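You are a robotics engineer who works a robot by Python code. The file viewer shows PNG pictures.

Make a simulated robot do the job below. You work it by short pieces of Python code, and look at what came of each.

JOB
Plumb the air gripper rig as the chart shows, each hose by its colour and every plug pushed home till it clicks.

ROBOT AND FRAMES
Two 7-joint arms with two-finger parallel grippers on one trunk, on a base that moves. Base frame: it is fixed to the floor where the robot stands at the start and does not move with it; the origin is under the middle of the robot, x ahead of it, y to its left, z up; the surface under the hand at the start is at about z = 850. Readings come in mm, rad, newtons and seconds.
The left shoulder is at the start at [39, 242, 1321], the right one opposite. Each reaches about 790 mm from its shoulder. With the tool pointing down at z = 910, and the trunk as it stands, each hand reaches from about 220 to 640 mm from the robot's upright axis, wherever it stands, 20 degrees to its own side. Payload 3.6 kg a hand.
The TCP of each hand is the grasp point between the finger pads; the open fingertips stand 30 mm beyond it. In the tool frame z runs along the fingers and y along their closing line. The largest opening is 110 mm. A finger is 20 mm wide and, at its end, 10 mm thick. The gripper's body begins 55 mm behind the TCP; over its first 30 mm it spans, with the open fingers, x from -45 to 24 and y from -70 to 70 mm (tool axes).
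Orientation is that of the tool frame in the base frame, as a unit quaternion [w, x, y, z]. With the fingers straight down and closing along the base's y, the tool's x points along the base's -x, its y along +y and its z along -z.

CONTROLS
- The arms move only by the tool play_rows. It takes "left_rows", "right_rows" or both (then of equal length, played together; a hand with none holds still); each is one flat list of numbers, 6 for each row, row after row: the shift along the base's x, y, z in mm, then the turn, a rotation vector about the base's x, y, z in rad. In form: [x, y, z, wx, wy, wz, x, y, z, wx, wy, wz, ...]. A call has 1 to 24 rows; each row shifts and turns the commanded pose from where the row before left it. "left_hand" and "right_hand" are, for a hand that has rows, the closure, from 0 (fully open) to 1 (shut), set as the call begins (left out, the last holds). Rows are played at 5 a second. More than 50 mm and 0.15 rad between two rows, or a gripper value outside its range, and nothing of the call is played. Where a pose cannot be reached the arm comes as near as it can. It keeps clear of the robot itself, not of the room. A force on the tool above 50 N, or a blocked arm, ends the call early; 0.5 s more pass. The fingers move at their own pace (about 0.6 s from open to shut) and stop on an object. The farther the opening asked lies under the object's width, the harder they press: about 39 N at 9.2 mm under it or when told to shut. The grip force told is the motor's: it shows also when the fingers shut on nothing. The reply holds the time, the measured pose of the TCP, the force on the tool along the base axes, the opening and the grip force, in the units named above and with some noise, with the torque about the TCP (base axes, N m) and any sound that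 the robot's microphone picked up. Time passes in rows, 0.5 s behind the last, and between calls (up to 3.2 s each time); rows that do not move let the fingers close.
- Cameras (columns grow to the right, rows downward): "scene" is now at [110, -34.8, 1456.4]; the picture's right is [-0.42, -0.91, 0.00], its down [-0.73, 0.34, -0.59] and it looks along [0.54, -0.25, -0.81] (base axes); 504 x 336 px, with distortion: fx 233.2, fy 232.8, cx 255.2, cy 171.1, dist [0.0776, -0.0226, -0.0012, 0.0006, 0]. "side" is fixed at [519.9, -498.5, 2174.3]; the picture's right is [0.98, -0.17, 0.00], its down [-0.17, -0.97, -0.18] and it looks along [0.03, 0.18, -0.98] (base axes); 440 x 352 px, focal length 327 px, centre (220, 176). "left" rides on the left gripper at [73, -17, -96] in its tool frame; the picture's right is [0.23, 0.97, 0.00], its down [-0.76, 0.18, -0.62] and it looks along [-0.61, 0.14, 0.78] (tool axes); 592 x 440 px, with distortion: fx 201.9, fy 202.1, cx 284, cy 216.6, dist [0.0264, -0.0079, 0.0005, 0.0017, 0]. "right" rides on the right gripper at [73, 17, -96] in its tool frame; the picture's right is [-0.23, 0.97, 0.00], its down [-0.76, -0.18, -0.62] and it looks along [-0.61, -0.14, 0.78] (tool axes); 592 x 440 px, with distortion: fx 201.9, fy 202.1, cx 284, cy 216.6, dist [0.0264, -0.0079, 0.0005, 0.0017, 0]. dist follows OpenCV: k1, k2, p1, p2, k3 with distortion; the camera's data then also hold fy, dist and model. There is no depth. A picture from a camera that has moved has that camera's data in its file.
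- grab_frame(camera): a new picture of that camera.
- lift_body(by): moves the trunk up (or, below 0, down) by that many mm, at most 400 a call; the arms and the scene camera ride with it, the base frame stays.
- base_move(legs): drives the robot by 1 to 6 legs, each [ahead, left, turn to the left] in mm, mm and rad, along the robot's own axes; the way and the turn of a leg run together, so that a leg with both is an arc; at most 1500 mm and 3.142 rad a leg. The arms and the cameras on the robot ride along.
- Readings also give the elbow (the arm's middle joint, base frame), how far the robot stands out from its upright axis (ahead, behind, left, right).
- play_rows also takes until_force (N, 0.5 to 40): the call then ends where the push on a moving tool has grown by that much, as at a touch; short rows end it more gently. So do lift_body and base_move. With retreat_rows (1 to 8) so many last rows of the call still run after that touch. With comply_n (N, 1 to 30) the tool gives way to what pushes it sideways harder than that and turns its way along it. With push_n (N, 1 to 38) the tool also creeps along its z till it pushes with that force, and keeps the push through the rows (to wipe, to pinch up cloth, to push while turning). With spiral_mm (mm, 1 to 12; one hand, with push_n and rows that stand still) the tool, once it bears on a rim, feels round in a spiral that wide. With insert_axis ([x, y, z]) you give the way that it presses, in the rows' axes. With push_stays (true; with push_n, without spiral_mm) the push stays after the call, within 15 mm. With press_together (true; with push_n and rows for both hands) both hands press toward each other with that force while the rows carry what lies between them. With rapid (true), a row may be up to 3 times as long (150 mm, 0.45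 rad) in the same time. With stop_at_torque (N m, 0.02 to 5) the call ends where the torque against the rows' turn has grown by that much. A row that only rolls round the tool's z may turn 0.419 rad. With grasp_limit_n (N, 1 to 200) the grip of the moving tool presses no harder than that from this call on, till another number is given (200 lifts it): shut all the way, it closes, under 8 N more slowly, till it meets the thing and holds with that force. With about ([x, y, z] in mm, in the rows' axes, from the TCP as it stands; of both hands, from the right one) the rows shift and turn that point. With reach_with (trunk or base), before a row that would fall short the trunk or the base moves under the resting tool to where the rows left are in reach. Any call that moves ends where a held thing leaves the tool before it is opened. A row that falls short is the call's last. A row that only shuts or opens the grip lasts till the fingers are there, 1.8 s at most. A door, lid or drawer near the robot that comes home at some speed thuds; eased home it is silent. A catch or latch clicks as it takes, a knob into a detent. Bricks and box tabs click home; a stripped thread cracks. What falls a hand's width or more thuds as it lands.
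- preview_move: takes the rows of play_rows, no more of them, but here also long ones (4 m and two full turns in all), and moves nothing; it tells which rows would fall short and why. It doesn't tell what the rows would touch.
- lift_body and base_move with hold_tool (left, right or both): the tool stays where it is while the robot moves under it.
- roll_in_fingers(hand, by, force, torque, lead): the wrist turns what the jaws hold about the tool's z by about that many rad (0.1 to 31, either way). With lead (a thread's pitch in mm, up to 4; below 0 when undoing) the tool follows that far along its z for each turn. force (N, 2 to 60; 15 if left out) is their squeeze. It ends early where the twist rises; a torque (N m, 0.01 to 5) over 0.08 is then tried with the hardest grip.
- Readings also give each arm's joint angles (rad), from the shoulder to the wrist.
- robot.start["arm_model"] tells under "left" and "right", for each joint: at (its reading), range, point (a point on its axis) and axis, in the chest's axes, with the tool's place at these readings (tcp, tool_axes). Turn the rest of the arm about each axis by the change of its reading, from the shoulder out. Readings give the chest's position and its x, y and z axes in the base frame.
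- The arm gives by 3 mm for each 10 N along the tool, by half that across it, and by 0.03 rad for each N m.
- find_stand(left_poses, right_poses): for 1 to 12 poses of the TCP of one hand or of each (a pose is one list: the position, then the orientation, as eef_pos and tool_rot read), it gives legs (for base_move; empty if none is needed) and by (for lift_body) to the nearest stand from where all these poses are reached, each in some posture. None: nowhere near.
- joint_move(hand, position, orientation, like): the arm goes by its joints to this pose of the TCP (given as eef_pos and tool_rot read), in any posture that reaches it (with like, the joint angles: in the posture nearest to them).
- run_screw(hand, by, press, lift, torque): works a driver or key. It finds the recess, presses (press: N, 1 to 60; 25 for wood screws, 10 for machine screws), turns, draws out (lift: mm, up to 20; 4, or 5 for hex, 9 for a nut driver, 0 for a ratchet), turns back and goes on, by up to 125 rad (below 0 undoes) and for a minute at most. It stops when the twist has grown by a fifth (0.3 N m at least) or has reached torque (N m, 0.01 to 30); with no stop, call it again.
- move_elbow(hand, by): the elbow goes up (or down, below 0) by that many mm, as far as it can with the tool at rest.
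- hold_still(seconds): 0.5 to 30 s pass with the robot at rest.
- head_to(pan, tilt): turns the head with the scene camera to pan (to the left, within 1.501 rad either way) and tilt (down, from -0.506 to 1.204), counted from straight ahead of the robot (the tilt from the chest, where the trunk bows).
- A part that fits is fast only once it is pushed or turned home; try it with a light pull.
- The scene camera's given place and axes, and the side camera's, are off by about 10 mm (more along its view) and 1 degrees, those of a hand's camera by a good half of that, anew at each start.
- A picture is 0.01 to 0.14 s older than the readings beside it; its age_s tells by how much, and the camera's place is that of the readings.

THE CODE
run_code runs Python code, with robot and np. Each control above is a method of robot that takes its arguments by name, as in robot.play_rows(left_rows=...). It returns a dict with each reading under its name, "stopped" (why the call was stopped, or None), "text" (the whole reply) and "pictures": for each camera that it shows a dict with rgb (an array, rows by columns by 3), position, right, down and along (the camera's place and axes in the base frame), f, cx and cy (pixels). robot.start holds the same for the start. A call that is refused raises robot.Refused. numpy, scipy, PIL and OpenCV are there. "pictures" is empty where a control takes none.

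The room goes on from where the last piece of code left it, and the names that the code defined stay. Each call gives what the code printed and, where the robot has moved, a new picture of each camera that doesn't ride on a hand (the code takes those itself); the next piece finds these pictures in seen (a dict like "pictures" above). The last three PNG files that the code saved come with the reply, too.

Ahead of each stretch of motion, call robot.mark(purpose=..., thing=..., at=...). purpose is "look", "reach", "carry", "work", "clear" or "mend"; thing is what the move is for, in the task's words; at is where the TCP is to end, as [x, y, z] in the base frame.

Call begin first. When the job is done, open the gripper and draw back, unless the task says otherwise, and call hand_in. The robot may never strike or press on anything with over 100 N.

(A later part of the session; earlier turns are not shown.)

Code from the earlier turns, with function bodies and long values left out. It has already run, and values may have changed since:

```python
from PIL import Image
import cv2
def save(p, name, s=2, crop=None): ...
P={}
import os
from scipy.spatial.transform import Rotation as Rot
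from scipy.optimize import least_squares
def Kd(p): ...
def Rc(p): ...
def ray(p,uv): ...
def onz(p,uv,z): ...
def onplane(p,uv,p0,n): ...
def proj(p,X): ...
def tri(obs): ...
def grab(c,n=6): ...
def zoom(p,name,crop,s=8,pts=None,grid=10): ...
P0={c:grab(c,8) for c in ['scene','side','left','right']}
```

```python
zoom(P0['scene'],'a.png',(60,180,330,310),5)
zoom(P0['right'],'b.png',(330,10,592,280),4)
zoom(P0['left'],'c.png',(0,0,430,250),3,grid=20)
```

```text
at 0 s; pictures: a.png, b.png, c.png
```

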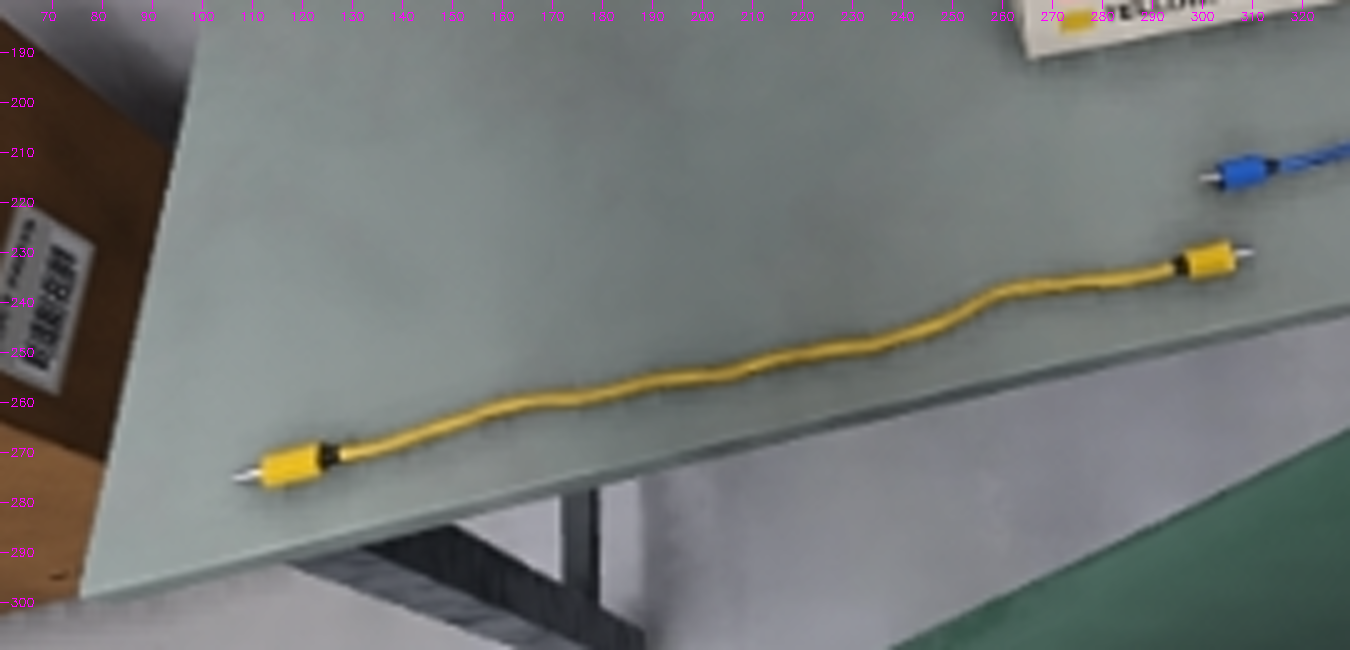

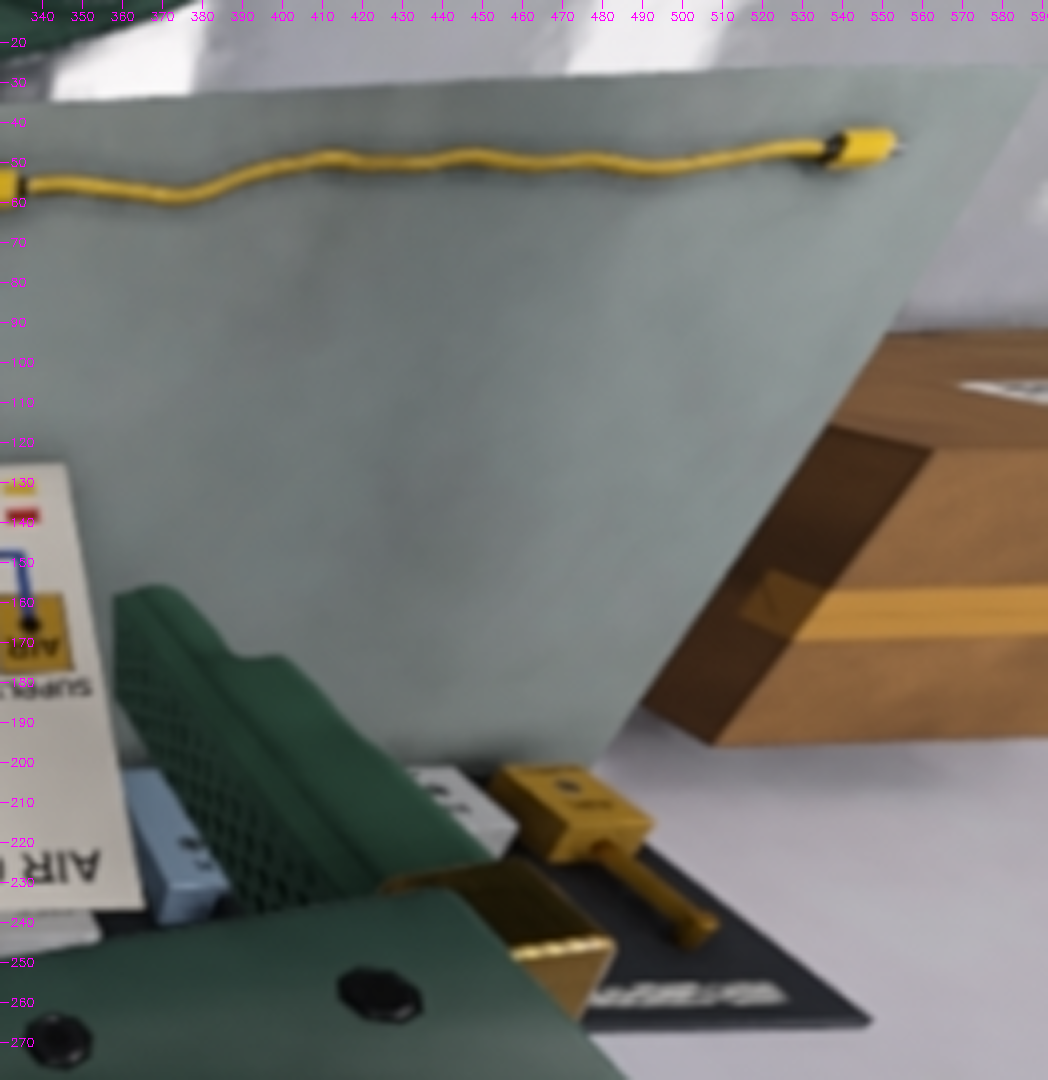

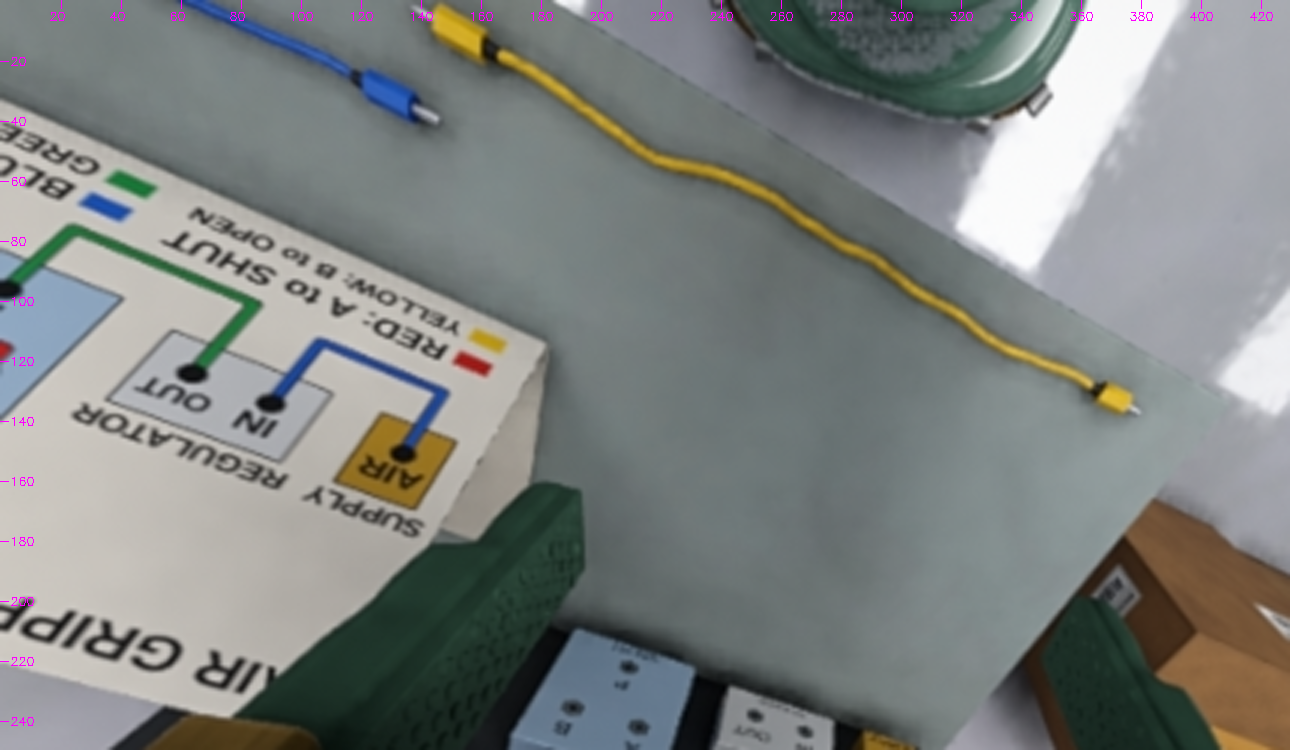

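```python
def Z(x0,y0,s): return lambda a,b:(x0+(a+.5)/s-.5,y0+(b+.5)/s-.5)
S1=Z(90,40,7);L1=Z(150,190,8);D1=Z(200,15,6)
S2=Z(240,50,5);R2=Z(60,20,4);D2=Z(120,140,6)
S3=Z(60,180,5);R3=Z(330,10,4);L3=Z(0,0,3);D0=Z(0,0,3)
obs0={
'AIR':dict(scene=S1(241,717),left=L1(1178,504),right=R3(568,786)),
'IN':dict(scene=S1(470,686),left=L1(947,432),right=R3(437,791)),
'OUT':dict(scene=S1(588,668),left=L1(813,388)),
'P':dict(scene=S1(865,645),left=L1(477,258)),
'B':dict(scene=S1(904,528),left=L1(327,368),right=R3(187,844)),
'cAIR':dict(scene=S2(172,504),right=R2(1109,584),left=L3(403,453),side=D2(457,186)),
'cIN':dict(scene=S2(292,484),right=R2(992,588),left=L3(271,403),side=D2(453,297)),
'cOUT':dict(scene=S2(357,473),right=R2(929,591),left=L3(192,373),side=D2(451,361)),
'cP':dict(scene=S2(508,460),right=R2(779,585),left=L3(7,290),side=D2(443,510)),
'cA':dict(scene=S2(479,381),right=R2(811,654),side=D2(479,473)),
'cB':dict(scene=S2(546,371),right=R2(743,656)),
'cOPEN':dict(scene=S2(700,290),side=D2(497,699)),
'cSHUT':dict(scene=S2(765,279),side=D2(496,768)),
'chBL':dict(scene=S2(130,709),right=R2(1146,423),left=L3(548,345),side=D2(379,162)),
'chBR':dict(scene=S2(780,587),right=R2(504,446),side=D2(356,800)),
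'chTL':dict(scene=S2(74,183),right=R2(1224,868),side=D2(601,72)),
'chTR':dict(scene=S2(866,61),side=D2(592,870)),
'chBaseL':dict(scene=S2(64,481),side=D2(660,168)),
'tFR':dict(scene=S2(1288,778),right=R2(36,104),side=D2(67,1117)),
'tFL':dict(scene=S3(80,596),left=L3(1232,397),right=R3(1044,64)),
'yR':dict(scene=S2(310,909),right=R2(1073,148),left=L3(459,32),side=D2(163,248)),
'yL':dict(scene=S3(290,465),right=R3(866,148),left=L3(1115,398),side=D0(459,228)),
'bL':dict(scene=S2(343,823),right=R2(1001,250),left=L3(389,95),side=D2(228,302)),
'bR':dict(scene=S2(1103,676),right=R2(213,278),side=D2(195,1021)),
'gN':dict(scene=S2(865,656),right=R2(444,349),side=D2(265,829)),
'panTR':dict(scene=S1(1423,110),side=D1(338,1072)),
'panTL':dict(right=R3(872,1021),side=D1(328,87)),
'grTL':dict(scene=S1(1082,282),side=D1(312,833)),
}
def adj(p,d):
    q=dict(p); R=Rot.from_rotvec(d[3:]).as_matrix()
    q['position']=p['position']+d[:3]
    for k in('right','down','along'): q[k]=R@p[k]
    return q
cams=['scene','side','left','right']; names=list(obs0)
X0=np.array([tri([(P0[c],uv) for c,uv in obs0[n].items()])[0] for n in names])
def res(x):
    C={c:adj(P0[c],x[6*i:6*i+6]) for i,c in enumerate(cams)}
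    X=x[24:].reshape(-1,3); r=[]
    for n,Xi in zip(names,X):
        for c,uv in obs0[n].items(): r+=list((proj(C[c],Xi)-uv)/0.4)
    for i,c in enumerate(cams):
        k=1 if i<2 else .55
        r+=list(x[6*i:6*i+3]/(6*k))+list(x[6*i+3:6*i+6]/(.01*k))
    I=names.index
    r+=[(X[I(n),2]-X[I('tFR'),2])/1.5 for n in['tFL']]+[(X[I('tFR'),2]-850)/5]
    r+=[(X[I(n),2]-X[I('yR'),2])/1 for n in['yL','bL','bR','gN']]
    return np.array(r)
s=least_squares(res,np.r_[np.zeros(24),X0.ravel()],loss='soft_l1')
C0={c:adj(P0[c],s.x[6*i:6*i+6]) for i,c in enumerate(cams)}
W0=dict(zip(names,s.x[24:].reshape(-1,3)))
for i,c in enumerate(cams): print(c,s.x[6*i:6*i+3],np.degrees(s.x[6*i+3:6*i+6]))
for n in names: print(n,W0[n],{c:float(np.round(np.linalg.norm(proj(C0[c],W0[n])-uv),1)) for c,uv in obs0[n].items()})
```

```text
scene [-5.94  0.64  1.87] [ 0.   -0.2   1.05]
side [-0.33  0.87 -4.74] [-0.61 -0.22 -0.58]
left [ 0.92  1.35 -3.57] [-0.35  0.02  0.16]
right [ 0.5  -1.99  7.78] [ 0.42  0.03 -0.26]
AIR [725.45 130.12 924.99] {'scene': 0.2, 'left': 0.2, 'right': 0.1}
IN [707.13  37.27 925.15] {'scene': 0.2, 'left': 0.1, 'right': 0.1}
OUT [678.31 -13.57 942.75] {'scene': 0.2, 'left': 0.2}
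P [ 661.85 -131.13  925.54] {'scene': 0.0, 'left': 0.0}
B [ 670.17 -161.06  976.82] {'scene': 0.4, 'left': 0.2, 'right': 0.4}
cAIR [ 479.23 -256.7   966.19] {'scene': 0.2, 'right': 0.2, 'left': 0.1, 'side': 0.1}
cIN [ 465.13 -325.13  966.42] {'scene': 0.2, 'right': 0.2, 'left': 0.0, 'side': 0.2}
cOUT [ 457.34 -362.86  966.82] {'scene': 0.2, 'right': 0.1, 'left': 0.1, 'side': 0.2}
cP [ 436.28 -451.43  959.05] {'scene': 0.1, 'right': 0.1, 'left': 0.0, 'side': 0.1}
cA [ 463.52 -435.94 1003.07] {'scene': 0.0, 'right': 0.1, 'side': 0.0}
cB [ 456.11 -475.39 1001.65] {'scene': 0.0, 'right': 0.0}
cOPEN [ 453.43 -563.97 1028.79] {'scene': 0.1, 'side': 0.2}
cSHUT [ 446.04 -601.28 1028.87] {'scene': 0.1, 'side': 0.1}
chBL [ 426.62 -207.8   858.7 ] {'scene': 0.5, 'right': 0.2, 'left': 0.4, 'side': 0.2}
chBR [ 342.45 -620.36  860.47] {'scene': 0.1, 'right': 0.2, 'side': 0.2}
chTL [ 573.07 -237.44 1118.23] {'scene': 1.0, 'right': 0.6, 'side': 0.2}
chTR [ 491.31 -652.55 1116.84] {'scene': 0.0, 'side': 0.0}
chBaseL [ 613.79 -247.18  855.97] {'scene': 0.0, 'side': 0.0}
tFR [ 131.17 -777.39  849.93] {'scene': 1.0, 'right': 0.3, 'side': 0.2}
tFL [348.19 296.5  849.56] {'scene': 1.2, 'left': 0.6, 'right': 0.5}
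yR [ 274.25 -241.89  862.2 ] {'scene': 0.2, 'right': 0.3, 'left': 0.1, 'side': 0.2}
yL [365.1  205.52 862.59] {'scene': 0.3, 'right': 0.3, 'left': 0.2, 'side': 0.1}
bL [ 310.84 -285.59  861.82] {'scene': 0.4, 'right': 0.2, 'left': 0.1, 'side': 0.1}
bR [ 219.98 -734.54  862.17] {'scene': 0.8, 'right': 0.2, 'side': 0.5}
gN [ 282.66 -626.05  861.95] {'scene': 0.2, 'right': 0.1, 'side': 0.2}
panTR [ 663.53 -395.51 1112.98] {'scene': 0.1, 'side': 0.1}
panTL [ 776.48  182.96 1112.21] {'right': 0.1, 'side': 0.1}
grTL [ 682.92 -252.79 1064.65] {'scene': 0.3, 'side': 0.4}
at 0 s; pictures: none, as the robot has not moved
```

```python
e=W0['tFL']-W0['tFR']; th=np.arctan2(e[0],e[1]); print('table yaw',-np.degrees(th))
e=W0['panTL']-W0['panTR']; print('panel yaw',-np.degrees(np.arctan2(e[0],e[1])))
ND=np.array([np.cos(th),-np.sin(th),0]);NL=np.array([np.sin(th),np.cos(th),0]);NZ=np.array([0,0,1.])
RT=np.array([ND,NL,NZ]).T
T=lambda X:np.array(X)@RT
B=lambda X:np.array(X,float)@RT.T
for n in names: print(n,T(W0[n]))
sd=C0['side']
for n,uv,z in [('redL',D1(498,356),862),('redLtip',D1(498,330),862),('redR',D1(514,985),862),('redRtip',D1(514,1025),862),('gF',D2(979,839),862),('gFtip',D2(1012,839),862),('gNtip',D2(224,831),862),
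  ('tBR',D2(1049,1131),850),('tBL',D1(533,272),850),('foot BL',D1(408,302),856),('foot BR',D1(419,1119),856),('pan BR',D1(292,1119),850),
  ('gr top FL',D1(252,833),1064),('gr top FR',D1(249,1026),1064),('gr top BR',D1(313,1026),1064),('chBaseR',D2(654,803),856),('boxFloor',D0(622,175),0),('wallfloor',D0(800,1000),0),('wallfloor',D0(805,150),0)]:
    print(n,T(onz(sd,uv,z)))
for n,uv in [('AIR',S1(241,717)),('IN',S1(470,686)),('OUT',S1(588,668)),('P',S1(865,645)),('B',S1(904,528)),('OPEN',S1(1168,418)),('gr FTL',S1(1083,334)),('gr FBL',S1(1098,482))]:
    print(n,T(onplane(C0['scene'],uv,B([686,0,0]),ND)))
for n,uv in [('A',L1(503,420)),('B',L1(327,368)),('P',L1(477,258)),('OUT',L1(813,388))]:
    print(n,T(onplane(C0['left'],uv,B([686,0,0]),ND)))
print(robot.start['text'])
```

```text
table yaw -11.425054750926824
panel yaw -11.049025639055627
AIR [685.3  271.24 924.99]
IN [685.74 176.6  925.15]
OUT [667.56 121.06 942.75]
P [674.71   2.58 925.54]
B [688.79 -25.12 976.82]
cAIR [ 520.59 -156.68  966.19]
cIN [ 520.31 -226.55  966.42]
cOUT [ 520.16 -265.08  966.82]
cP [ 517.06 -356.06  959.05]
cA [ 540.69 -335.48 1003.07]
cB [ 541.24 -375.62 1001.65]
cOPEN [ 556.16 -462.98 1028.79]
cSHUT [ 556.31 -501.01 1028.87]
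chBL [ 459.32 -119.18  858.7 ]
chBR [ 458.55 -540.23  860.47]
chTL [ 608.75 -119.21 1118.23]
chTR [ 610.83 -542.3  1116.84]
chBaseL [ 650.59 -120.7   855.97]
tFR [ 282.56 -736.    849.93]
tFL [282.56 359.6  849.56]
yR [ 316.73 -182.77  862.2 ]
yL [317.15 273.77 862.59]
bL [ 361.25 -218.36  861.82]
bR [ 361.12 -676.41  862.17]
gN [ 401.07 -557.65  861.95]
panTR [ 728.72 -256.23 1112.98]
panTL [ 724.85  333.15 1112.21]
grTL [ 719.46 -112.5  1064.65]
redL [874.25 292.52 862.  ]
redLtip [874.61 312.58 862.  ]
redR [ 876.94 -164.35  862.  ]
redRtip [ 876.41 -191.7   862.  ]
gF [ 859.73 -557.83  862.  ]
gFtip [ 880.95 -557.53  862.  ]
gNtip [ 375.16 -559.8   862.  ]
tBR [ 903.19 -736.59  850.  ]
tBL [903.41 364.96 850.  ]
foot BL [811.05 336.41 856.  ]
foot BR [ 812.55 -255.61  856.  ]
pan BR [ 727.77 -256.35  850.  ]
gr top FL [ 685.1  -111.52 1064.  ]
gr top FR [ 683.81 -224.5  1064.  ]
gr top BR [ 720.28 -223.93 1064.  ]
chBaseR [ 650.95 -539.22  856.  ]
boxFloor [508.16 852.18   0.  ]
wallfloor [ 917.76 -994.26    0.  ]
wallfloor [947.66 925.49   0.  ]
AIR [686.   271.83 924.83]
IN [686.   177.11 924.45]
OUT [686.   125.97 925.29]
P [686.     2.86 914.95]
B [686.   -23.94 979.69]
OPEN [ 686.   -142.52 1017.92]
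gr FTL [ 686.   -107.31 1063.31]
gr FBL [ 686.   -111.01  989.76]
A [686.    29.   979.62]
B [686.   -24.87 979.61]
P [686.     1.52 913.81]
OUT [686.   124.45 924.44]
time_s: 0.0
left_eef_pos: [348.0, 0.8, 1247.5]
left_tool_rot: [0.0, 0.0, 1.0, 0.0]
left_ft_force: [-0.2, 0.1, 0.1]
left_torque: [-0.01, 0.01, -0.02]
left_grip_width: 110.0
left_finger_force: 0.0
left_joint angles: [2.154, 0.234, -1.749, 1.848, 2.566, -1.676, 2.033]
left_elbow: [309.7, 287.5, 1476.1]
right_eef_pos: [319.6, -351.2, 1319.8]
right_tool_rot: [0.0, -0.001, 1.0, 0.0]
right_ft_force: [0.8, -0.5, 0.2]
right_torque: [-0.02, -0.03, -0.01]
right_grip_width: 109.8
right_finger_force: 0.0
right_joint angles: [0.126, 2.37, 0.131, 2.08, 2.861, -1.627, 0.93]
right_elbow: [51.5, -455.7, 1548.4]
trunk travel left (down, up): [-436.0, 327.0]
robot x, y, heading: [1.2, 1.9, -0.004]
stands out: [406.0, 270.0, 341.0, 534.0]
chest position: [19.8, 0.8, 1321.7]
chest axes: [[0.9985, 0.0, -0.0539], [0.0, 1.0, 0.0002], [0.0539, -0.0002, 0.9985]]
head pan, tilt: [-0.433, 0.939]
at 0 s; pictures: none, as the robot has not moved
```

```python
zoom(P0['side'],'a.png',(0,0,170,280),5)
zoom(P0['scene'],'b.png',(20,0,230,180),6)
zoom(P0['left'],'c.png',(200,0,592,260),3,grid=20)
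def Rtool(t,yaw=0,roll=0,flip=False):
    """table-frame: plug axis +d turned by yaw, fingers tilted t from straight down toward the plug's tip, roll about the plug axis (+: hand comes from the left)"""
    t=np.radians(t)
    z=np.array([np.sin(t),0,-np.cos(t)]);x=np.array([-np.cos(t),0,-np.sin(t)])
    if flip:x=-x
    R=np.array([x,np.cross(z,x),z]).T
    return RT@Rot.from_euler('z',yaw,degrees=True).as_matrix()@Rot.from_euler('x',-roll,degrees=True).as_matrix()@R
def quat(R):
    q=Rot.from_matrix(R).as_quat(); return [float(q[3]),float(q[0]),float(q[1]),float(q[2])]
def Rq(q): return Rot.from_quat([q[1],q[2],q[3],q[0]]).as_matrix()
def pose(Xt,R): return [float(v) for v in B(Xt)]+quat(R)
def fs(**k):
    try:
        r=robot.find_stand(**k); return r['text']
    except robot.Refused as e: return 'REF '+str(e)
for fl in(False,True):
  print('flip',fl)
  print('AIR',fs(left_poses=[pose([655,271,940],Rtool(35,flip=fl))]))
  print('P',fs(left_poses=[pose([655,0,930],Rtool(35,flip=fl))]))
  print('SHUT',fs(right_poses=[pose([655,-194,1030],Rtool(35,flip=fl))]))
  print('redL',fs(left_poses=[pose([874,280,882],Rtool(30,90,flip=fl))]))
  print('redR',fs(right_poses=[pose([877,-150,882],Rtool(30,-90,flip=fl))]))
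```

```text
flip False
AIR legs: [[75.0, 0.0, 0.0]]
by: -100.0
P legs: [[75.0, -75.0, 0.0]]
by: -200.0
SHUT legs: []
by: 0.0
redL legs: [[150.0, -75.0, 0.0], [0.0, 0.0, -1.047]]
by: -100.0
redR legs: [[150.0, -150.0, 0.0], [0.0, 0.0, 1.047]]
by: -100.0
flip True
AIR legs: [[75.0, 0.0, 0.0]]
by: -100.0
P legs: [[75.0, -75.0, 0.0]]
by: -200.0
SHUT legs: []
by: 0.0
redL legs: [[150.0, -75.0, 0.0], [0.0, 0.0, -1.047]]
by: -100.0
redR legs: [[150.0, -150.0, 0.0], [0.0, 0.0, 1.047]]
by: -100.0
at 0 s; pictures: scene, side, a.png, b.png, c.png
```

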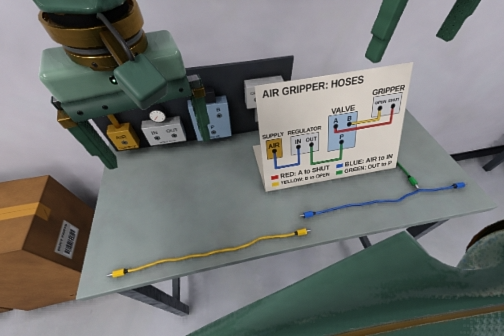

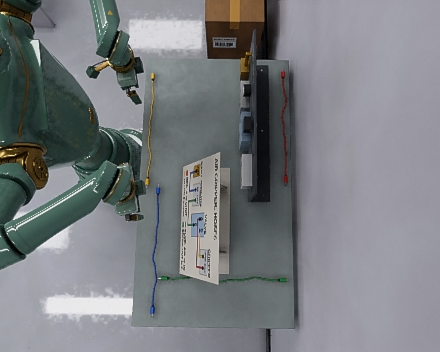

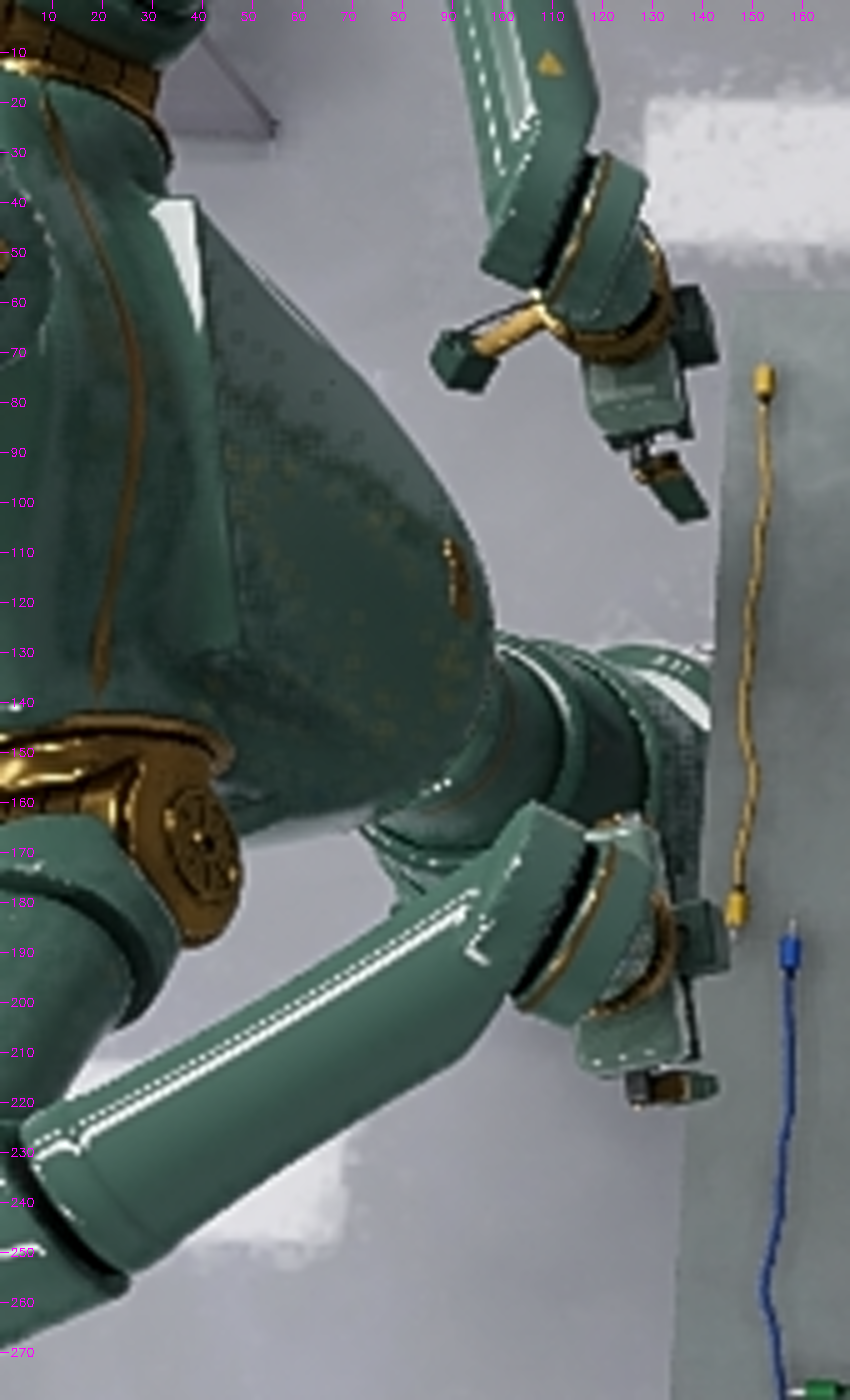

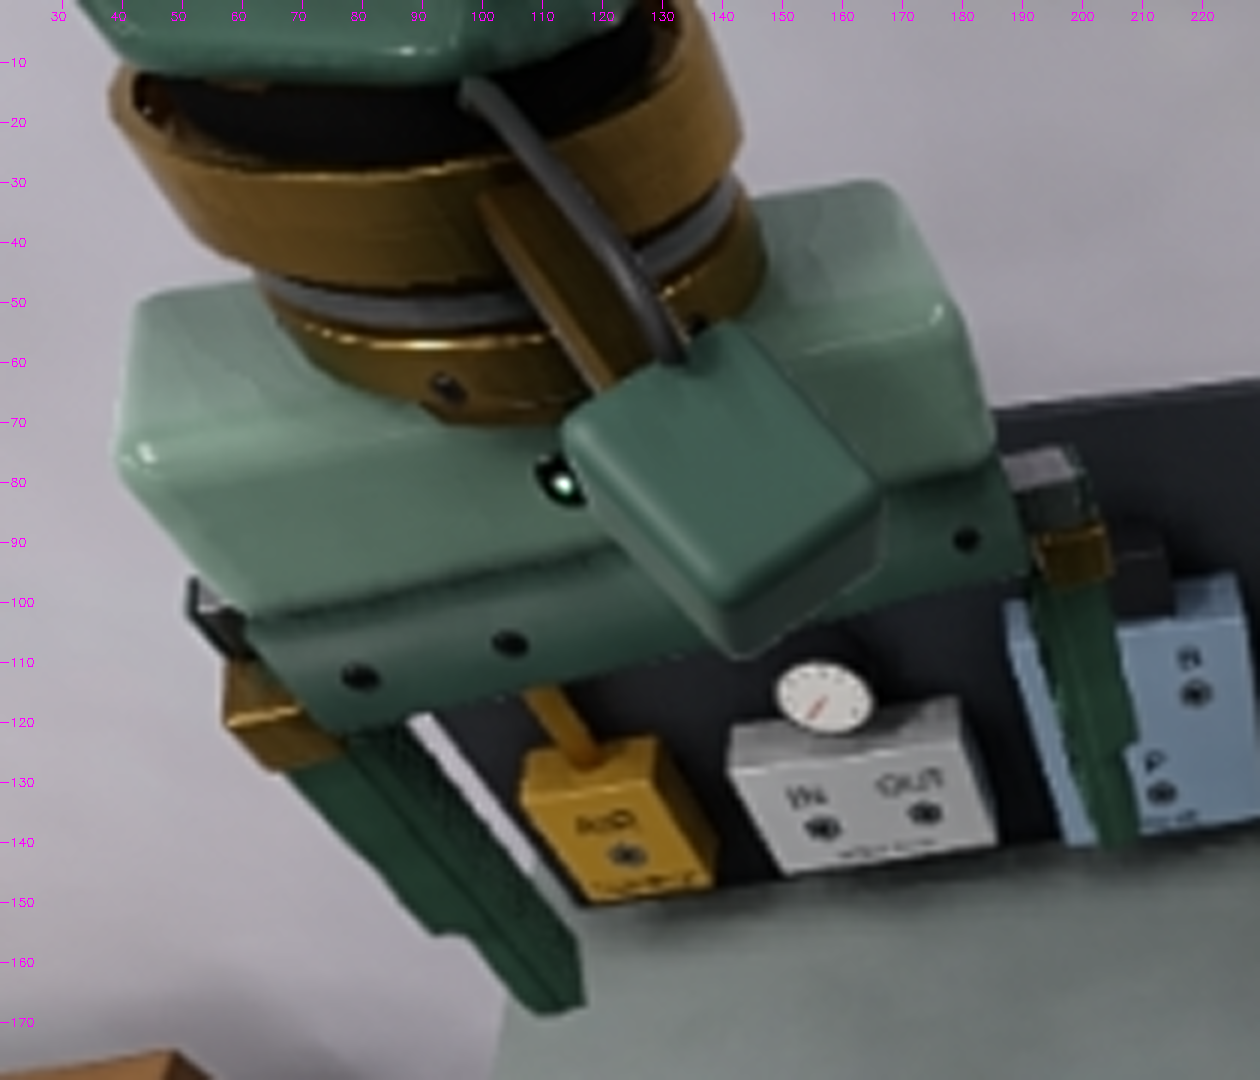

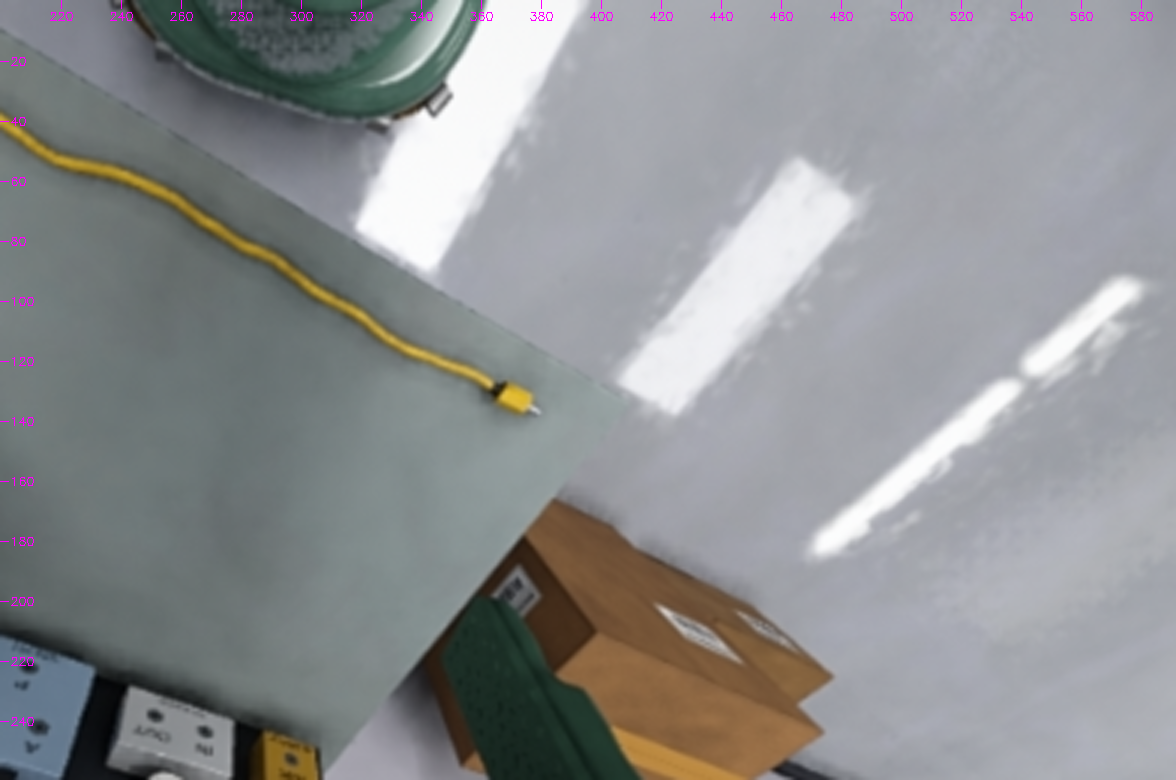

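```python
sc=C0['scene']
zoom(P0['scene'],'a.png',(0,150,504,336),3,grid=20)
for n,uv in [('legFL',(186,312)),('legFL',(188,304)),('x',(176,295)),('x',(368,246)),('wall',(455,158)),('wall',(503,151)),('other',(486,170))]:
    print(n,T(onz(sc,uv,0)))
for n,uv in [('wall',R2(5,620)),('wall',R2(295,612)),('boxfloor',R3(715,745)),('boxfloor',R3(645,705)),('base',(297,22)),('base',(315,27)),('base',(392,6))]:
    print(n,T(onz(C0['right'],uv,0)))
Lz=Z(200,0,3)
for uv in [(160,55),(380,128),(445,95),(480,10),(260,100)]:
    print('base',T(onz(C0['left'],Lz(*uv),60)),T(onz(C0['left'],Lz(*uv),200)))
print('box top corner',[T(x) if i==0 else x for i,x in enumerate(tri([(C0['left'],Lz(595,632)),(C0['right'],R3(932,450)),(sd,D0(618,66))]))])
r=robot.preview_move(left_rows=[0,-100,-200,0,0,0]); print(r.keys()); print(r['text'])
r=robot.preview_move(left_rows=[520,120,-360,0,0,0]); print(r['text'])
H=Z(20,0,6)
Rl=Rq(robot.start['left_tool_rot']); pl=np.array(robot.start['left_eef_pos'])
def toolpt(uv,ax,val): return (onplane(sc,H(*uv),pl+Rl[:,ax]*val,Rl[:,ax])-pl)@Rl
for n,uv,ax,v in [('body top L',(120,465),0,24),('body top R',(955,305),0,24),('body low L',(245,612),0,24),('body low R',(995,455),0,24),('rail L',(325,733),0,20),('rail R',(1030,575),0,20),('tipL',(545,1015),0,10),('tipR',(1115,848),0,10),('stepL',(437,935),0,10),
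   ('cam a',(565,420),0,85),('cam b',(880,495),0,95),('cam c',(735,655),0,90),('cam d',(735,330),0,70),('ring L',(110,100),0,0),('ring R',(745,130),0,20)]:
    print(n,toolpt(uv,ax,v))
A5=Z(0,0,5)
for n,uv,z in [('lbox a',(675,287),1340),('lbox b',(718,360),1320),('lcam',(432,360),1355),('lcam',(485,392),1350),('lcam',(460,327),1365),('lwrist',(483,265),1460),('lwrist',(648,190),1410),('lring',(672,290),1375),('lbody',(583,370),1345),('lbody',(688,425),1325),('ltip',(700,518),1218)]:
    print(n,(onz(sd,A5(*uv),z)-pl)@Rl)
```

```text
legFL [332.29 314.1    0.  ]
legFL [366.47 302.73  -0.  ]
x [424.36 364.98   0.  ]
x [ 446.15 -795.61    0.  ]
wall [  945.46 -1774.64     0.  ]
wall [  928.72 -2165.8      0.  ]
other [  797.57 -1905.47     0.  ]
wall [  969.58 -1977.26     0.  ]
wall [  970.76 -1430.95     0.  ]
boxfloor [1288.9  1538.83    0.  ]
boxfloor [1187.76 1341.48    0.  ]
base [ 186.96 -201.94    0.  ]
base [ 208.44 -109.81    0.  ]
base [147.87 259.88   0.  ]
base [ 222.23 -144.96   60.  ] [ 228.   -124.71  200.  ]
base [154.47 199.66  60.  ] [167.65 182.21 200.  ]
base [ 80.64 270.06  60.  ] [101.91 244.91 200.  ]
base [-14.46 261.52  60.  ] [ 17.21 237.29 200.  ]
base [204.13  12.72  60.  ] [211.88  15.71 200.  ]
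box top corner [array([527.78, 662.74, 678.24]), array([2.33, 2.48, 1.03])]
dict_keys(['stopped', 'text', 'every row is in reach', 'pictures'])
every row is in reach
left hand would fall short: row 1 (row 1: the arm is stretched; short by 317.0 mm and 0.0 rad; no clear posture reaches the last pose from here; it does with the base 200.0 mm ahead and 0.0 to the left and the trunk moved by -300.0; with reach_with the robot looks for a place from which the rows are in reach)
body top L [  24.     47.46 -103.05]
body top R [  24.    -58.1  -104.13]
body low L [ 24.    47.17 -80.82]
body low R [ 24.   -57.99 -80.77]
rail L [ 20.    50.99 -56.81]
rail R [ 20.   -58.84 -55.58]
tipL [10.   57.44 24.71]
tipR [ 10.   -62.61  25.01]
stepL [10.   62.84 -3.22]
cam a [  85.    -11.37 -129.72]
cam b [  95.    -37.68 -121.13]
cam c [  90.    -16.43 -102.9 ]
cam d [  70.    -29.41 -128.11]
ring L [   0.     30.19 -132.94]
ring R [  20.    -38.43 -127.86]
lbox a [-32.88  11.48 -92.5 ]
lbox b [-46.95 -24.29 -72.5 ]
lcam [  98.04  -16.28 -107.5 ]
lcam [  73.94  -36.79 -102.5 ]
lcam [  78.03   -6.16 -117.5 ]
lwrist [  34.24  -34.91 -212.5 ]
lwrist [ -38.55   23.9  -162.5 ]
lring [ -36.95  -11.44 -127.5 ]
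lbody [ 21.91 -30.84 -97.5 ]
lbody [-25.93 -62.2  -77.5 ]
ltip [ -6.14 -68.63  29.5 ]
at 0 s; pictures: scene, side, a.png
```

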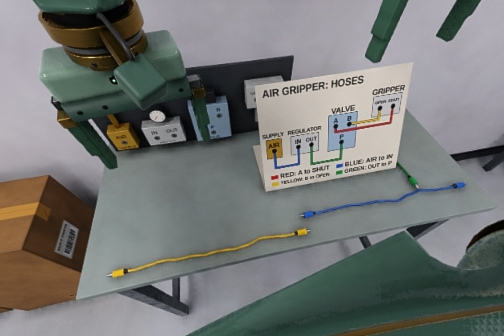

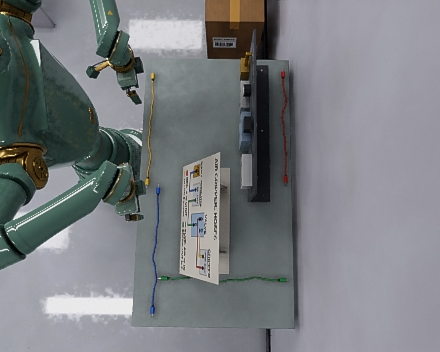

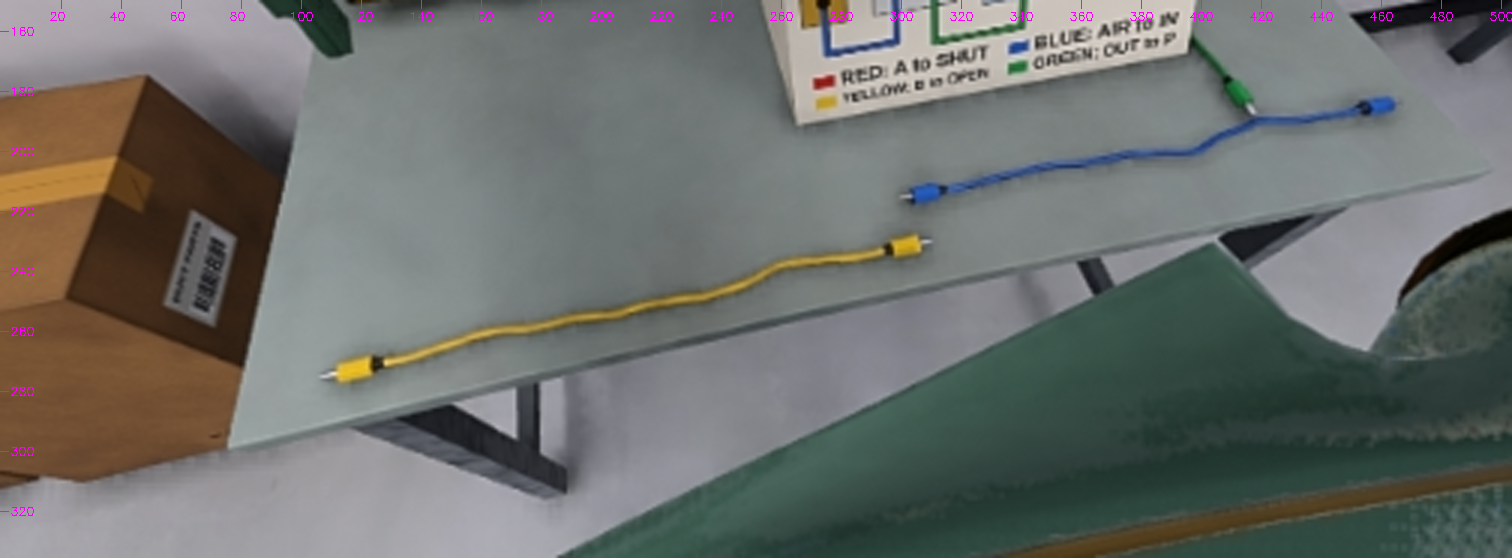

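```python
AM=robot.start['arm_model']
def rodr(a,t):
    K=np.array([[0,-a[2],a[1]],[a[2],0,-a[0]],[-a[1],a[0],0]]);return np.eye(3)+np.sin(t)*K+(1-np.cos(t))*K@K
ARM={}
for h in('left','right'):
    m=AM[h];ax=np.array(m['axis']);ax/=np.linalg.norm(ax,axis=1)[:,None]
    u,s_,vt=np.linalg.svd(np.array(m['tool_axes']).T)
    ARM[h]=dict(at=np.array(m['at']),rng=np.array(m['range']),pt=np.array(m['point']),ax=ax,tcp=np.array(m['tcp']),R=u@vt)
def fk(h,q,ch):
    m=ARM[h];R=ch[1].copy();p=ch[0].copy();pts=[];axs=[]
    for i in range(7):
        pts.append(p+R@m['pt'][i]);axs.append(R@m['ax'][i])
        Ri=rodr(m['ax'][i],q[i]-m['at'][i]); p=p+R@(m['pt'][i]-Ri@m['pt'][i]);R=R@Ri
    return p+R@m['tcp'],R@m['R'],np.array(pts),np.array(axs)
def jac(p,pts,axs): return np.vstack([np.cross(axs,p-pts).T/300,axs.T])
def ik(h,p,R,ch,q0,it=60):
    q=np.array(q0,float);rg=ARM[h]['rng']
    for i in range(it):
        pp,RR,pts,axs=fk(h,q,ch)
        e=np.r_[(p-pp)/300,Rot.from_matrix(R@RR.T).as_rotvec()]
        if np.abs(e).max()<1e-3: return q,True
        J=jac(pp,pts,axs);fr=np.ones(7,bool)
        for k in range(3):
            Jf=J*fr;dq=Jf.T@np.linalg.solve(Jf@Jf.T+1e-3*np.eye(6),e)
            bad=fr&(((q<=rg[:,0]+.031)&(dq<0))|((q>=rg[:,1]-.031)&(dq>0)))
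            if not bad.any():break
            fr&=~bad
        dq*=min(1,.4/np.abs(dq).max()) if np.abs(dq).max()>0 else 0
        q=np.clip(q+dq,rg[:,0]+.03,rg[:,1]-.03)
    return q,False
def chest_at(d,l,hd,dz=0):
    Rz=RT@Rot.from_euler('z',hd,degrees=True).as_matrix()
    return B([d,l,0])+Rz@np.array([18.6,0,1321.7+dz]),Rz@Rot.from_euler('y',.0539).as_matrix()
def chest_of(r): return np.array(r['chest position']),Rot.from_matrix(np.array(r['chest axes']).T).as_matrix()
# room, table frame
def boxd(X,lo,hi):
    q=np.maximum(np.array(lo)-X,X-np.array(hi));return np.linalg.norm(np.maximum(q,0),axis=1)+np.minimum(q.max(1),0)
CH=np.zeros(3)
def room(Xb):
    X=T(Xb);o={}
    o['table']=boxd(X,[283,-736,820],[903,362,850]);o['wall']=945-X[:,0]
    o['panel']=np.minimum(boxd(X,[720,-256,850],[729,334,1113]),boxd(X,[720,-256,850],[812,334,857]))
    o['blocks']=np.min([boxd(X,[686,243,895],[722,299,965]),boxd(X,[686,98,895],[722,204,965]),boxd(X,[686,-53,885],[722,57,1018]),boxd(X,[686,-225,940],[722,-110,1064]),boxd(X,[696,128,965],[722,174,1010]),boxd(X,[694,-25,1018],[722,29,1055]),boxd(X,[698,263,965],[722,279,1030])],0)
    Y=X-CH-[459,0,858];Y=np.c_[Y[:,0]*.502+Y[:,2]*.865,Y[:,1],-Y[:,0]*.865+Y[:,2]*.502]
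    o['chart']=np.minimum(boxd(Y,[0,-541,-5],[301,-119,0]),boxd(X-CH,[459,-541,850],[651,-119,857]))
    return o
def handpts(h,w=45):
    s=-1 if h=='left' else 1;P=[]
    for sy in(-1,1):
        for z in(25,10,-10,-30,-50):
            for x in(-5,5):P.append([x,sy*(w/2+5+(3 if z<0 else 0)),z,5+(2 if z<0 else 0)])
    for x in(-14,14):
        for y in(-48,-24,0,24,48):
            for z in(-65,-80,-95):P.append([x,y,z,11])
    for y in(-12,12):
        for z in(-66,-80,-92):P.append([-35,y,z,11])
    P+=[[0,0,-135,42],[0,0,-165,48],[0,0,-195,50],[85,20*s,-112,22],[62,14*s,-124,12],[48,10*s,-130,12]]
    return np.array(P,float)
def clear_hand(h,p,R,w=45):
    P=handpts(h,w);o=room(p+P[:,:3]@R.T);return {k:float((v-P[:,3]).min()) for k,v in o.items()}
def clear_arm(h,q,ch):
    p,R,pts,axs=fk(h,q,ch);S,E,Wr=pts[1],pts[3],pts[5]
    X=np.vstack([np.linspace(S,E,8),np.linspace(E,Wr,10)]);rad=np.r_[[58]*8,[50]*10]
    o={k:float((v-rad).min()) for k,v in room(X).items()}
    Y=(X[4:]-ch[0])@ch[1];o['self']=float((boxd(Y,[-90,-110,-600],[90,110,260])-40-rad[4:]).min())
    return o
def rnd(o): return {k:int(round(v)) for k,v in o.items() if v<80}
def survey(h,p,R,ch,n=60,seed=0,top=6):
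    rg=ARM[h]['rng'];rs=np.random.RandomState(seed);out=[]
    for i in range(n):
        q,ok=ik(h,p,R,ch,rs.uniform(rg[:,0],rg[:,1]))
        if ok:
            c=clear_arm(h,q,ch);mg=np.minimum(q-rg[:,0],rg[:,1]-q).min()
            out.append((min(min(c.values()),60)+100*min(mg,.4),q,c,mg))
    out.sort(key=lambda a:-a[0])
    for a in out[:top]: print('  ',a[1],'elbow',T(fk(h,a[1],ch)[2][3]).round(),rnd(a[2]),round(a[3],2))
    return out
def tcp_for(plug,R,axis,back=0,below=22):
    """TCP so that the fingers' centre line crosses the plug's axis 'back' mm behind its centre"""
    z=R[:,2];c=np.sqrt(1-(z@axis)**2);return plug-axis*back-z*below/c
def axis_of(yaw): return B([np.cos(np.radians(yaw)),np.sin(np.radians(yaw)),0])
ch=chest_at(90,-150,0)
for nm,h,X,yaw,t in[('bL','left',[361,-218,861],90,30),('AIR','left',[670,271,925],0,30),('gN','right',[401,-558,861],180,25)]:
    R=Rtool(t,yaw);p=tcp_for(B(X),R,axis_of(yaw));print(nm,rnd(clear_hand(h,p,R)));survey(h,p,R,ch)
```

```text
bL {'table': 4, 'chart': 66}
   [ 0.86 -0.37 -1.71  1.03  1.78 -2.43 -2.25] elbow [ 327.  -48. 1124.] {'self': -27} 0.03
   [ 0.79 -0.37 -1.62  1.03  1.72 -2.52 -2.23] elbow [ 316.  -47. 1112.] {'self': -30} 0.04
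   [ 0.78 -0.37 -1.6   1.03  2.82  2.54 -1.12] elbow [ 314.  -47. 1110.] {'self': -31} 0.04
   [ 0.77 -0.37 -1.59  1.03  2.79  2.55 -1.13] elbow [ 312.  -47. 1109.] {'self': -31} 0.04
   [ 0.77 -0.37 -1.58  1.03  2.78  2.56 -1.14] elbow [ 312.  -47. 1108.] {'self': -31} 0.04
   [ 0.73 -0.37 -1.53  1.03  2.67  2.61 -1.21] elbow [ 305.  -47. 1103.] {'self': -34} 0.04
AIR {'table': 68, 'panel': 41, 'blocks': 7}
   [ 1.52  0.91 -2.14  1.29 -1.98  0.53 -2.6 ] elbow [ 335.  324. 1283.] {} 0.4
   [ 1.19  0.97 -1.59  1.29  1.34 -0.77  0.74] elbow [ 308.  334. 1236.] {} 0.98
   [ 0.52  0.32  0.17  1.29  0.79 -1.55  0.21] elbow [ 286.  195. 1071.] {} 0.72
   [ 0.51  0.42  0.03  1.29  0.88 -1.5   0.29] elbow [ 279.  220. 1078.] {} 0.82
   [ 0.99  0.96 -1.27  1.29  1.29 -0.9   0.69] elbow [ 296.  331. 1208.] {} 1.22
   [ 0.59  0.12  0.45  1.29  0.59 -1.62  0.  ] elbow [ 307.  141. 1068.] {'self': 67} 0.52
gN {'table': 3, 'chart': 18}
   [ 1.06  1.07 -1.66  1.5   2.01 -1.63 -2.22] elbow [ 275. -651. 1224.] {'chart': 23} 0.78
   [ 0.6   1.01 -1.    1.49  1.91 -1.97 -2.1 ] elbow [ 240. -642. 1170.] {'chart': 23} 0.89
   [ 0.41  0.9  -0.66  1.49  1.87 -2.2  -2.04] elbow [ 222. -626. 1135.] {'chart': 23} 0.66
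   [ 1.24  1.05 -1.92  1.49  2.06 -1.5  -2.27] elbow [ 291. -648. 1244.] {'chart': 23} 0.64
   [ 1.46  0.98 -2.27  1.49 -1.74  1.32  0.05] elbow [ 315. -638. 1270.] {'chart': 23} 0.3
   [ 0.49 -0.16  0.81  1.49  1.3   2.63 -1.96] elbow [ 279. -362. 1048.] {'chart': 23, 'self': 19} 0.23
at 0 s; pictures: none, as the robot has not moved
```

```python
for uv,z in[((98,130),950),((114,150),900),((129,152),800),((47,130),1350),((92,115),1030)]: print(z,onz(sd,uv,z))
def tractrix(path,tail,L):
    tail=np.array(tail,float);path=np.array(path,float)
    for a,b in zip(path[:-1],path[1:]):
        for p in np.linspace(a,b,50):
            v=tail-p;n=np.linalg.norm(v)
            if n>L: tail=p+v*L/n
    return tail,np.degrees(np.arctan2(v[1],v[0]))
print(tractrix([[361,-218],[380,100],[430,230],[520,271],[670,271]],[361,-676],435))
print(tractrix([[361,-218],[380,200],[420,330],[520,330],[600,271],[670,271]],[361,-676],435))
ch=chest_at(90,160,0,-100)
for nm,h,X,yaw,t in[('bL','right',[361,-218,861],90,30),('AIR','right',[670,271,925],0,30),('bR','left',[420,-60,861],-125,30),('IN','left',[670,177,925],0,30)]:
    R=Rtool(t,yaw);p=tcp_for(B(X),R,axis_of(yaw));print(nm,rnd(clear_hand(h,p,R)));survey(h,p,R,ch,top=8)
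```

```text
950 [133.71 -26.27 950.  ]
900 [ 170.53 -101.12  900.  ]
800 [205.23 -90.4  800.  ]
1350 [ 130.09 -156.84 1350.  ]
1030 [ 144.4     3.44 1030.  ]
(array([420.65, -85.44]), np.float64(-124.97420576971417))
(array([394.46, -65.61]), np.float64(-129.30322096172148))
bL {'table': 4, 'chart': 66}
   [-0.48  1.04  0.33  1.98  2.09 -1.72 -0.91] elbow [  75. -355. 1078.] {} 0.54
   [-0.47  1.01  0.34  1.98  2.09 -1.76 -0.89] elbow [  73. -351. 1071.] {} 0.54
   [ 0.59  1.64 -1.2   1.98 -1.4   0.97  1.31] elbow [ 140. -395. 1221.] {} 0.54
   [-0.26  0.67  0.45  1.98  2.18 -2.35 -0.62] elbow [  81. -285.  988.] {} 0.52
   [-0.48  1.02  0.33  1.98  2.09 -1.74 -0.9 ] elbow [  74. -353. 1074.] {} 0.54
   [-0.5   1.88 -0.33  1.98  2.56 -0.68 -1.67] elbow [ 196. -382. 1279.] {} 0.3
   [ 1.76  0.07  2.3   1.98  1.04  1.58 -0.85] elbow [ 438. -126. 1242.] {} 0.27
   [-0.83  2.33 -0.39  1.98  0.3   0.58  0.13] elbow [ 305. -316. 1331.] {} 0.24
AIR {'table': 68, 'panel': 41, 'blocks': 7}
   [ 1.4  -0.25 -1.61  0.86 -2.68  1.48 -2.32] elbow [ 415.   25. 1153.] {'self': 20} 0.15
   [ 1.39 -0.25 -1.6   0.86 -2.69  1.48 -2.33] elbow [ 415.   25. 1152.] {'self': 20} 0.15
   [ 1.45 -0.26 -1.72  0.86  1.4  -1.42  1.69] elbow [ 417.   27. 1166.] {'self': 21} 0.14
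   [ 1.38 -0.25 -1.58  0.86 -2.71  1.49 -2.34] elbow [ 414.   25. 1150.] {'self': 20} 0.15
   [ 1.46 -0.26 -1.74  0.86 -2.52  1.41 -2.25] elbow [ 417.   27. 1169.] {'self': 21} 0.14
   [ 1.35 -0.25 -1.51  0.86 -2.79  1.53 -2.38] elbow [ 412.   25. 1142.] {'self': 19} 0.07
   [ 1.34 -0.26 -1.5   0.86 -2.81  1.53 -2.38] elbow [ 411.   26. 1141.] {'self': 19} 0.06
   [ 1.34 -0.26 -1.49  0.86 -2.82  1.53 -2.39] elbow [ 411.   26. 1140.] {'self': 19} 0.05
bR {'table': 4, 'chart': 39}
   [ 1.38 -0.27 -1.88  1.09 -1.51  1.06  1.87] elbow [ 411.  293. 1141.] {'self': 18} 0.13
   [ 0.95 -0.27 -1.25  1.1   1.68 -1.62 -0.51] elbow [ 363.  292. 1045.] {'self': 0} 0.13
   [ 1.59 -0.37 -2.21  1.09 -0.91  0.82  1.74] elbow [ 410.  267. 1195.] {'self': 8} 0.03
   [ 0.91 -0.28 -1.19  1.1  -2.51  1.67  1.63] elbow [ 356.  289. 1038.] {'self': -4} 0.12
   [ 0.86 -0.31 -1.11  1.09  1.58 -1.74 -0.5 ] elbow [ 346.  283. 1029.] {'self': -10} 0.1
   [ 0.82 -0.32 -1.06  1.09 -2.72  1.79  1.52] elbow [ 339.  279. 1024.] {'self': -15} 0.08
   [ 0.82 -0.32 -1.05  1.09 -2.73  1.8   1.52] elbow [ 338.  278. 1023.] {'self': -16} 0.08
   [ 0.79 -0.34 -1.    1.09 -2.8   1.84  1.48] elbow [ 331.  274. 1019.] {'self': -20} 0.06
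IN {'table': 68, 'panel': 41, 'blocks': 7}
   [ 1.48  0.18 -1.72  1.37  1.36 -1.44  1.77] elbow [ 436.  431. 1172.] {} 0.58
   [ 1.04  0.1  -1.06  1.37  1.04 -1.85  1.57] elbow [ 397.  409. 1060.] {'self': 64} 0.5
   [ 0.88 -0.01 -0.8   1.37  0.85 -1.95  1.42] elbow [ 372.  377. 1025.] {'self': 41} 0.39
   [ 1.41  0.19 -1.62  1.37 -2.72  1.52 -2.28] elbow [ 432.  432. 1153.] {} 0.15
   [ 1.38  0.19 -1.57  1.37 -2.76  1.55 -2.31] elbow [ 431.  433. 1145.] {} 0.1
   [ 1.35  0.19 -1.54  1.38 -2.79  1.58 -2.34] elbow [ 429.  433. 1138.] {} 0.07
   [ 1.33  0.19 -1.5   1.37 -2.82  1.6  -2.36] elbow [ 427.  432. 1133.] {} 0.04
   [ 1.33  0.19 -1.5   1.37 -2.83  1.6  -2.37] elbow [ 427.  432. 1132.] {} 0.03
at 0 s; pictures: none, as the robot has not moved
```

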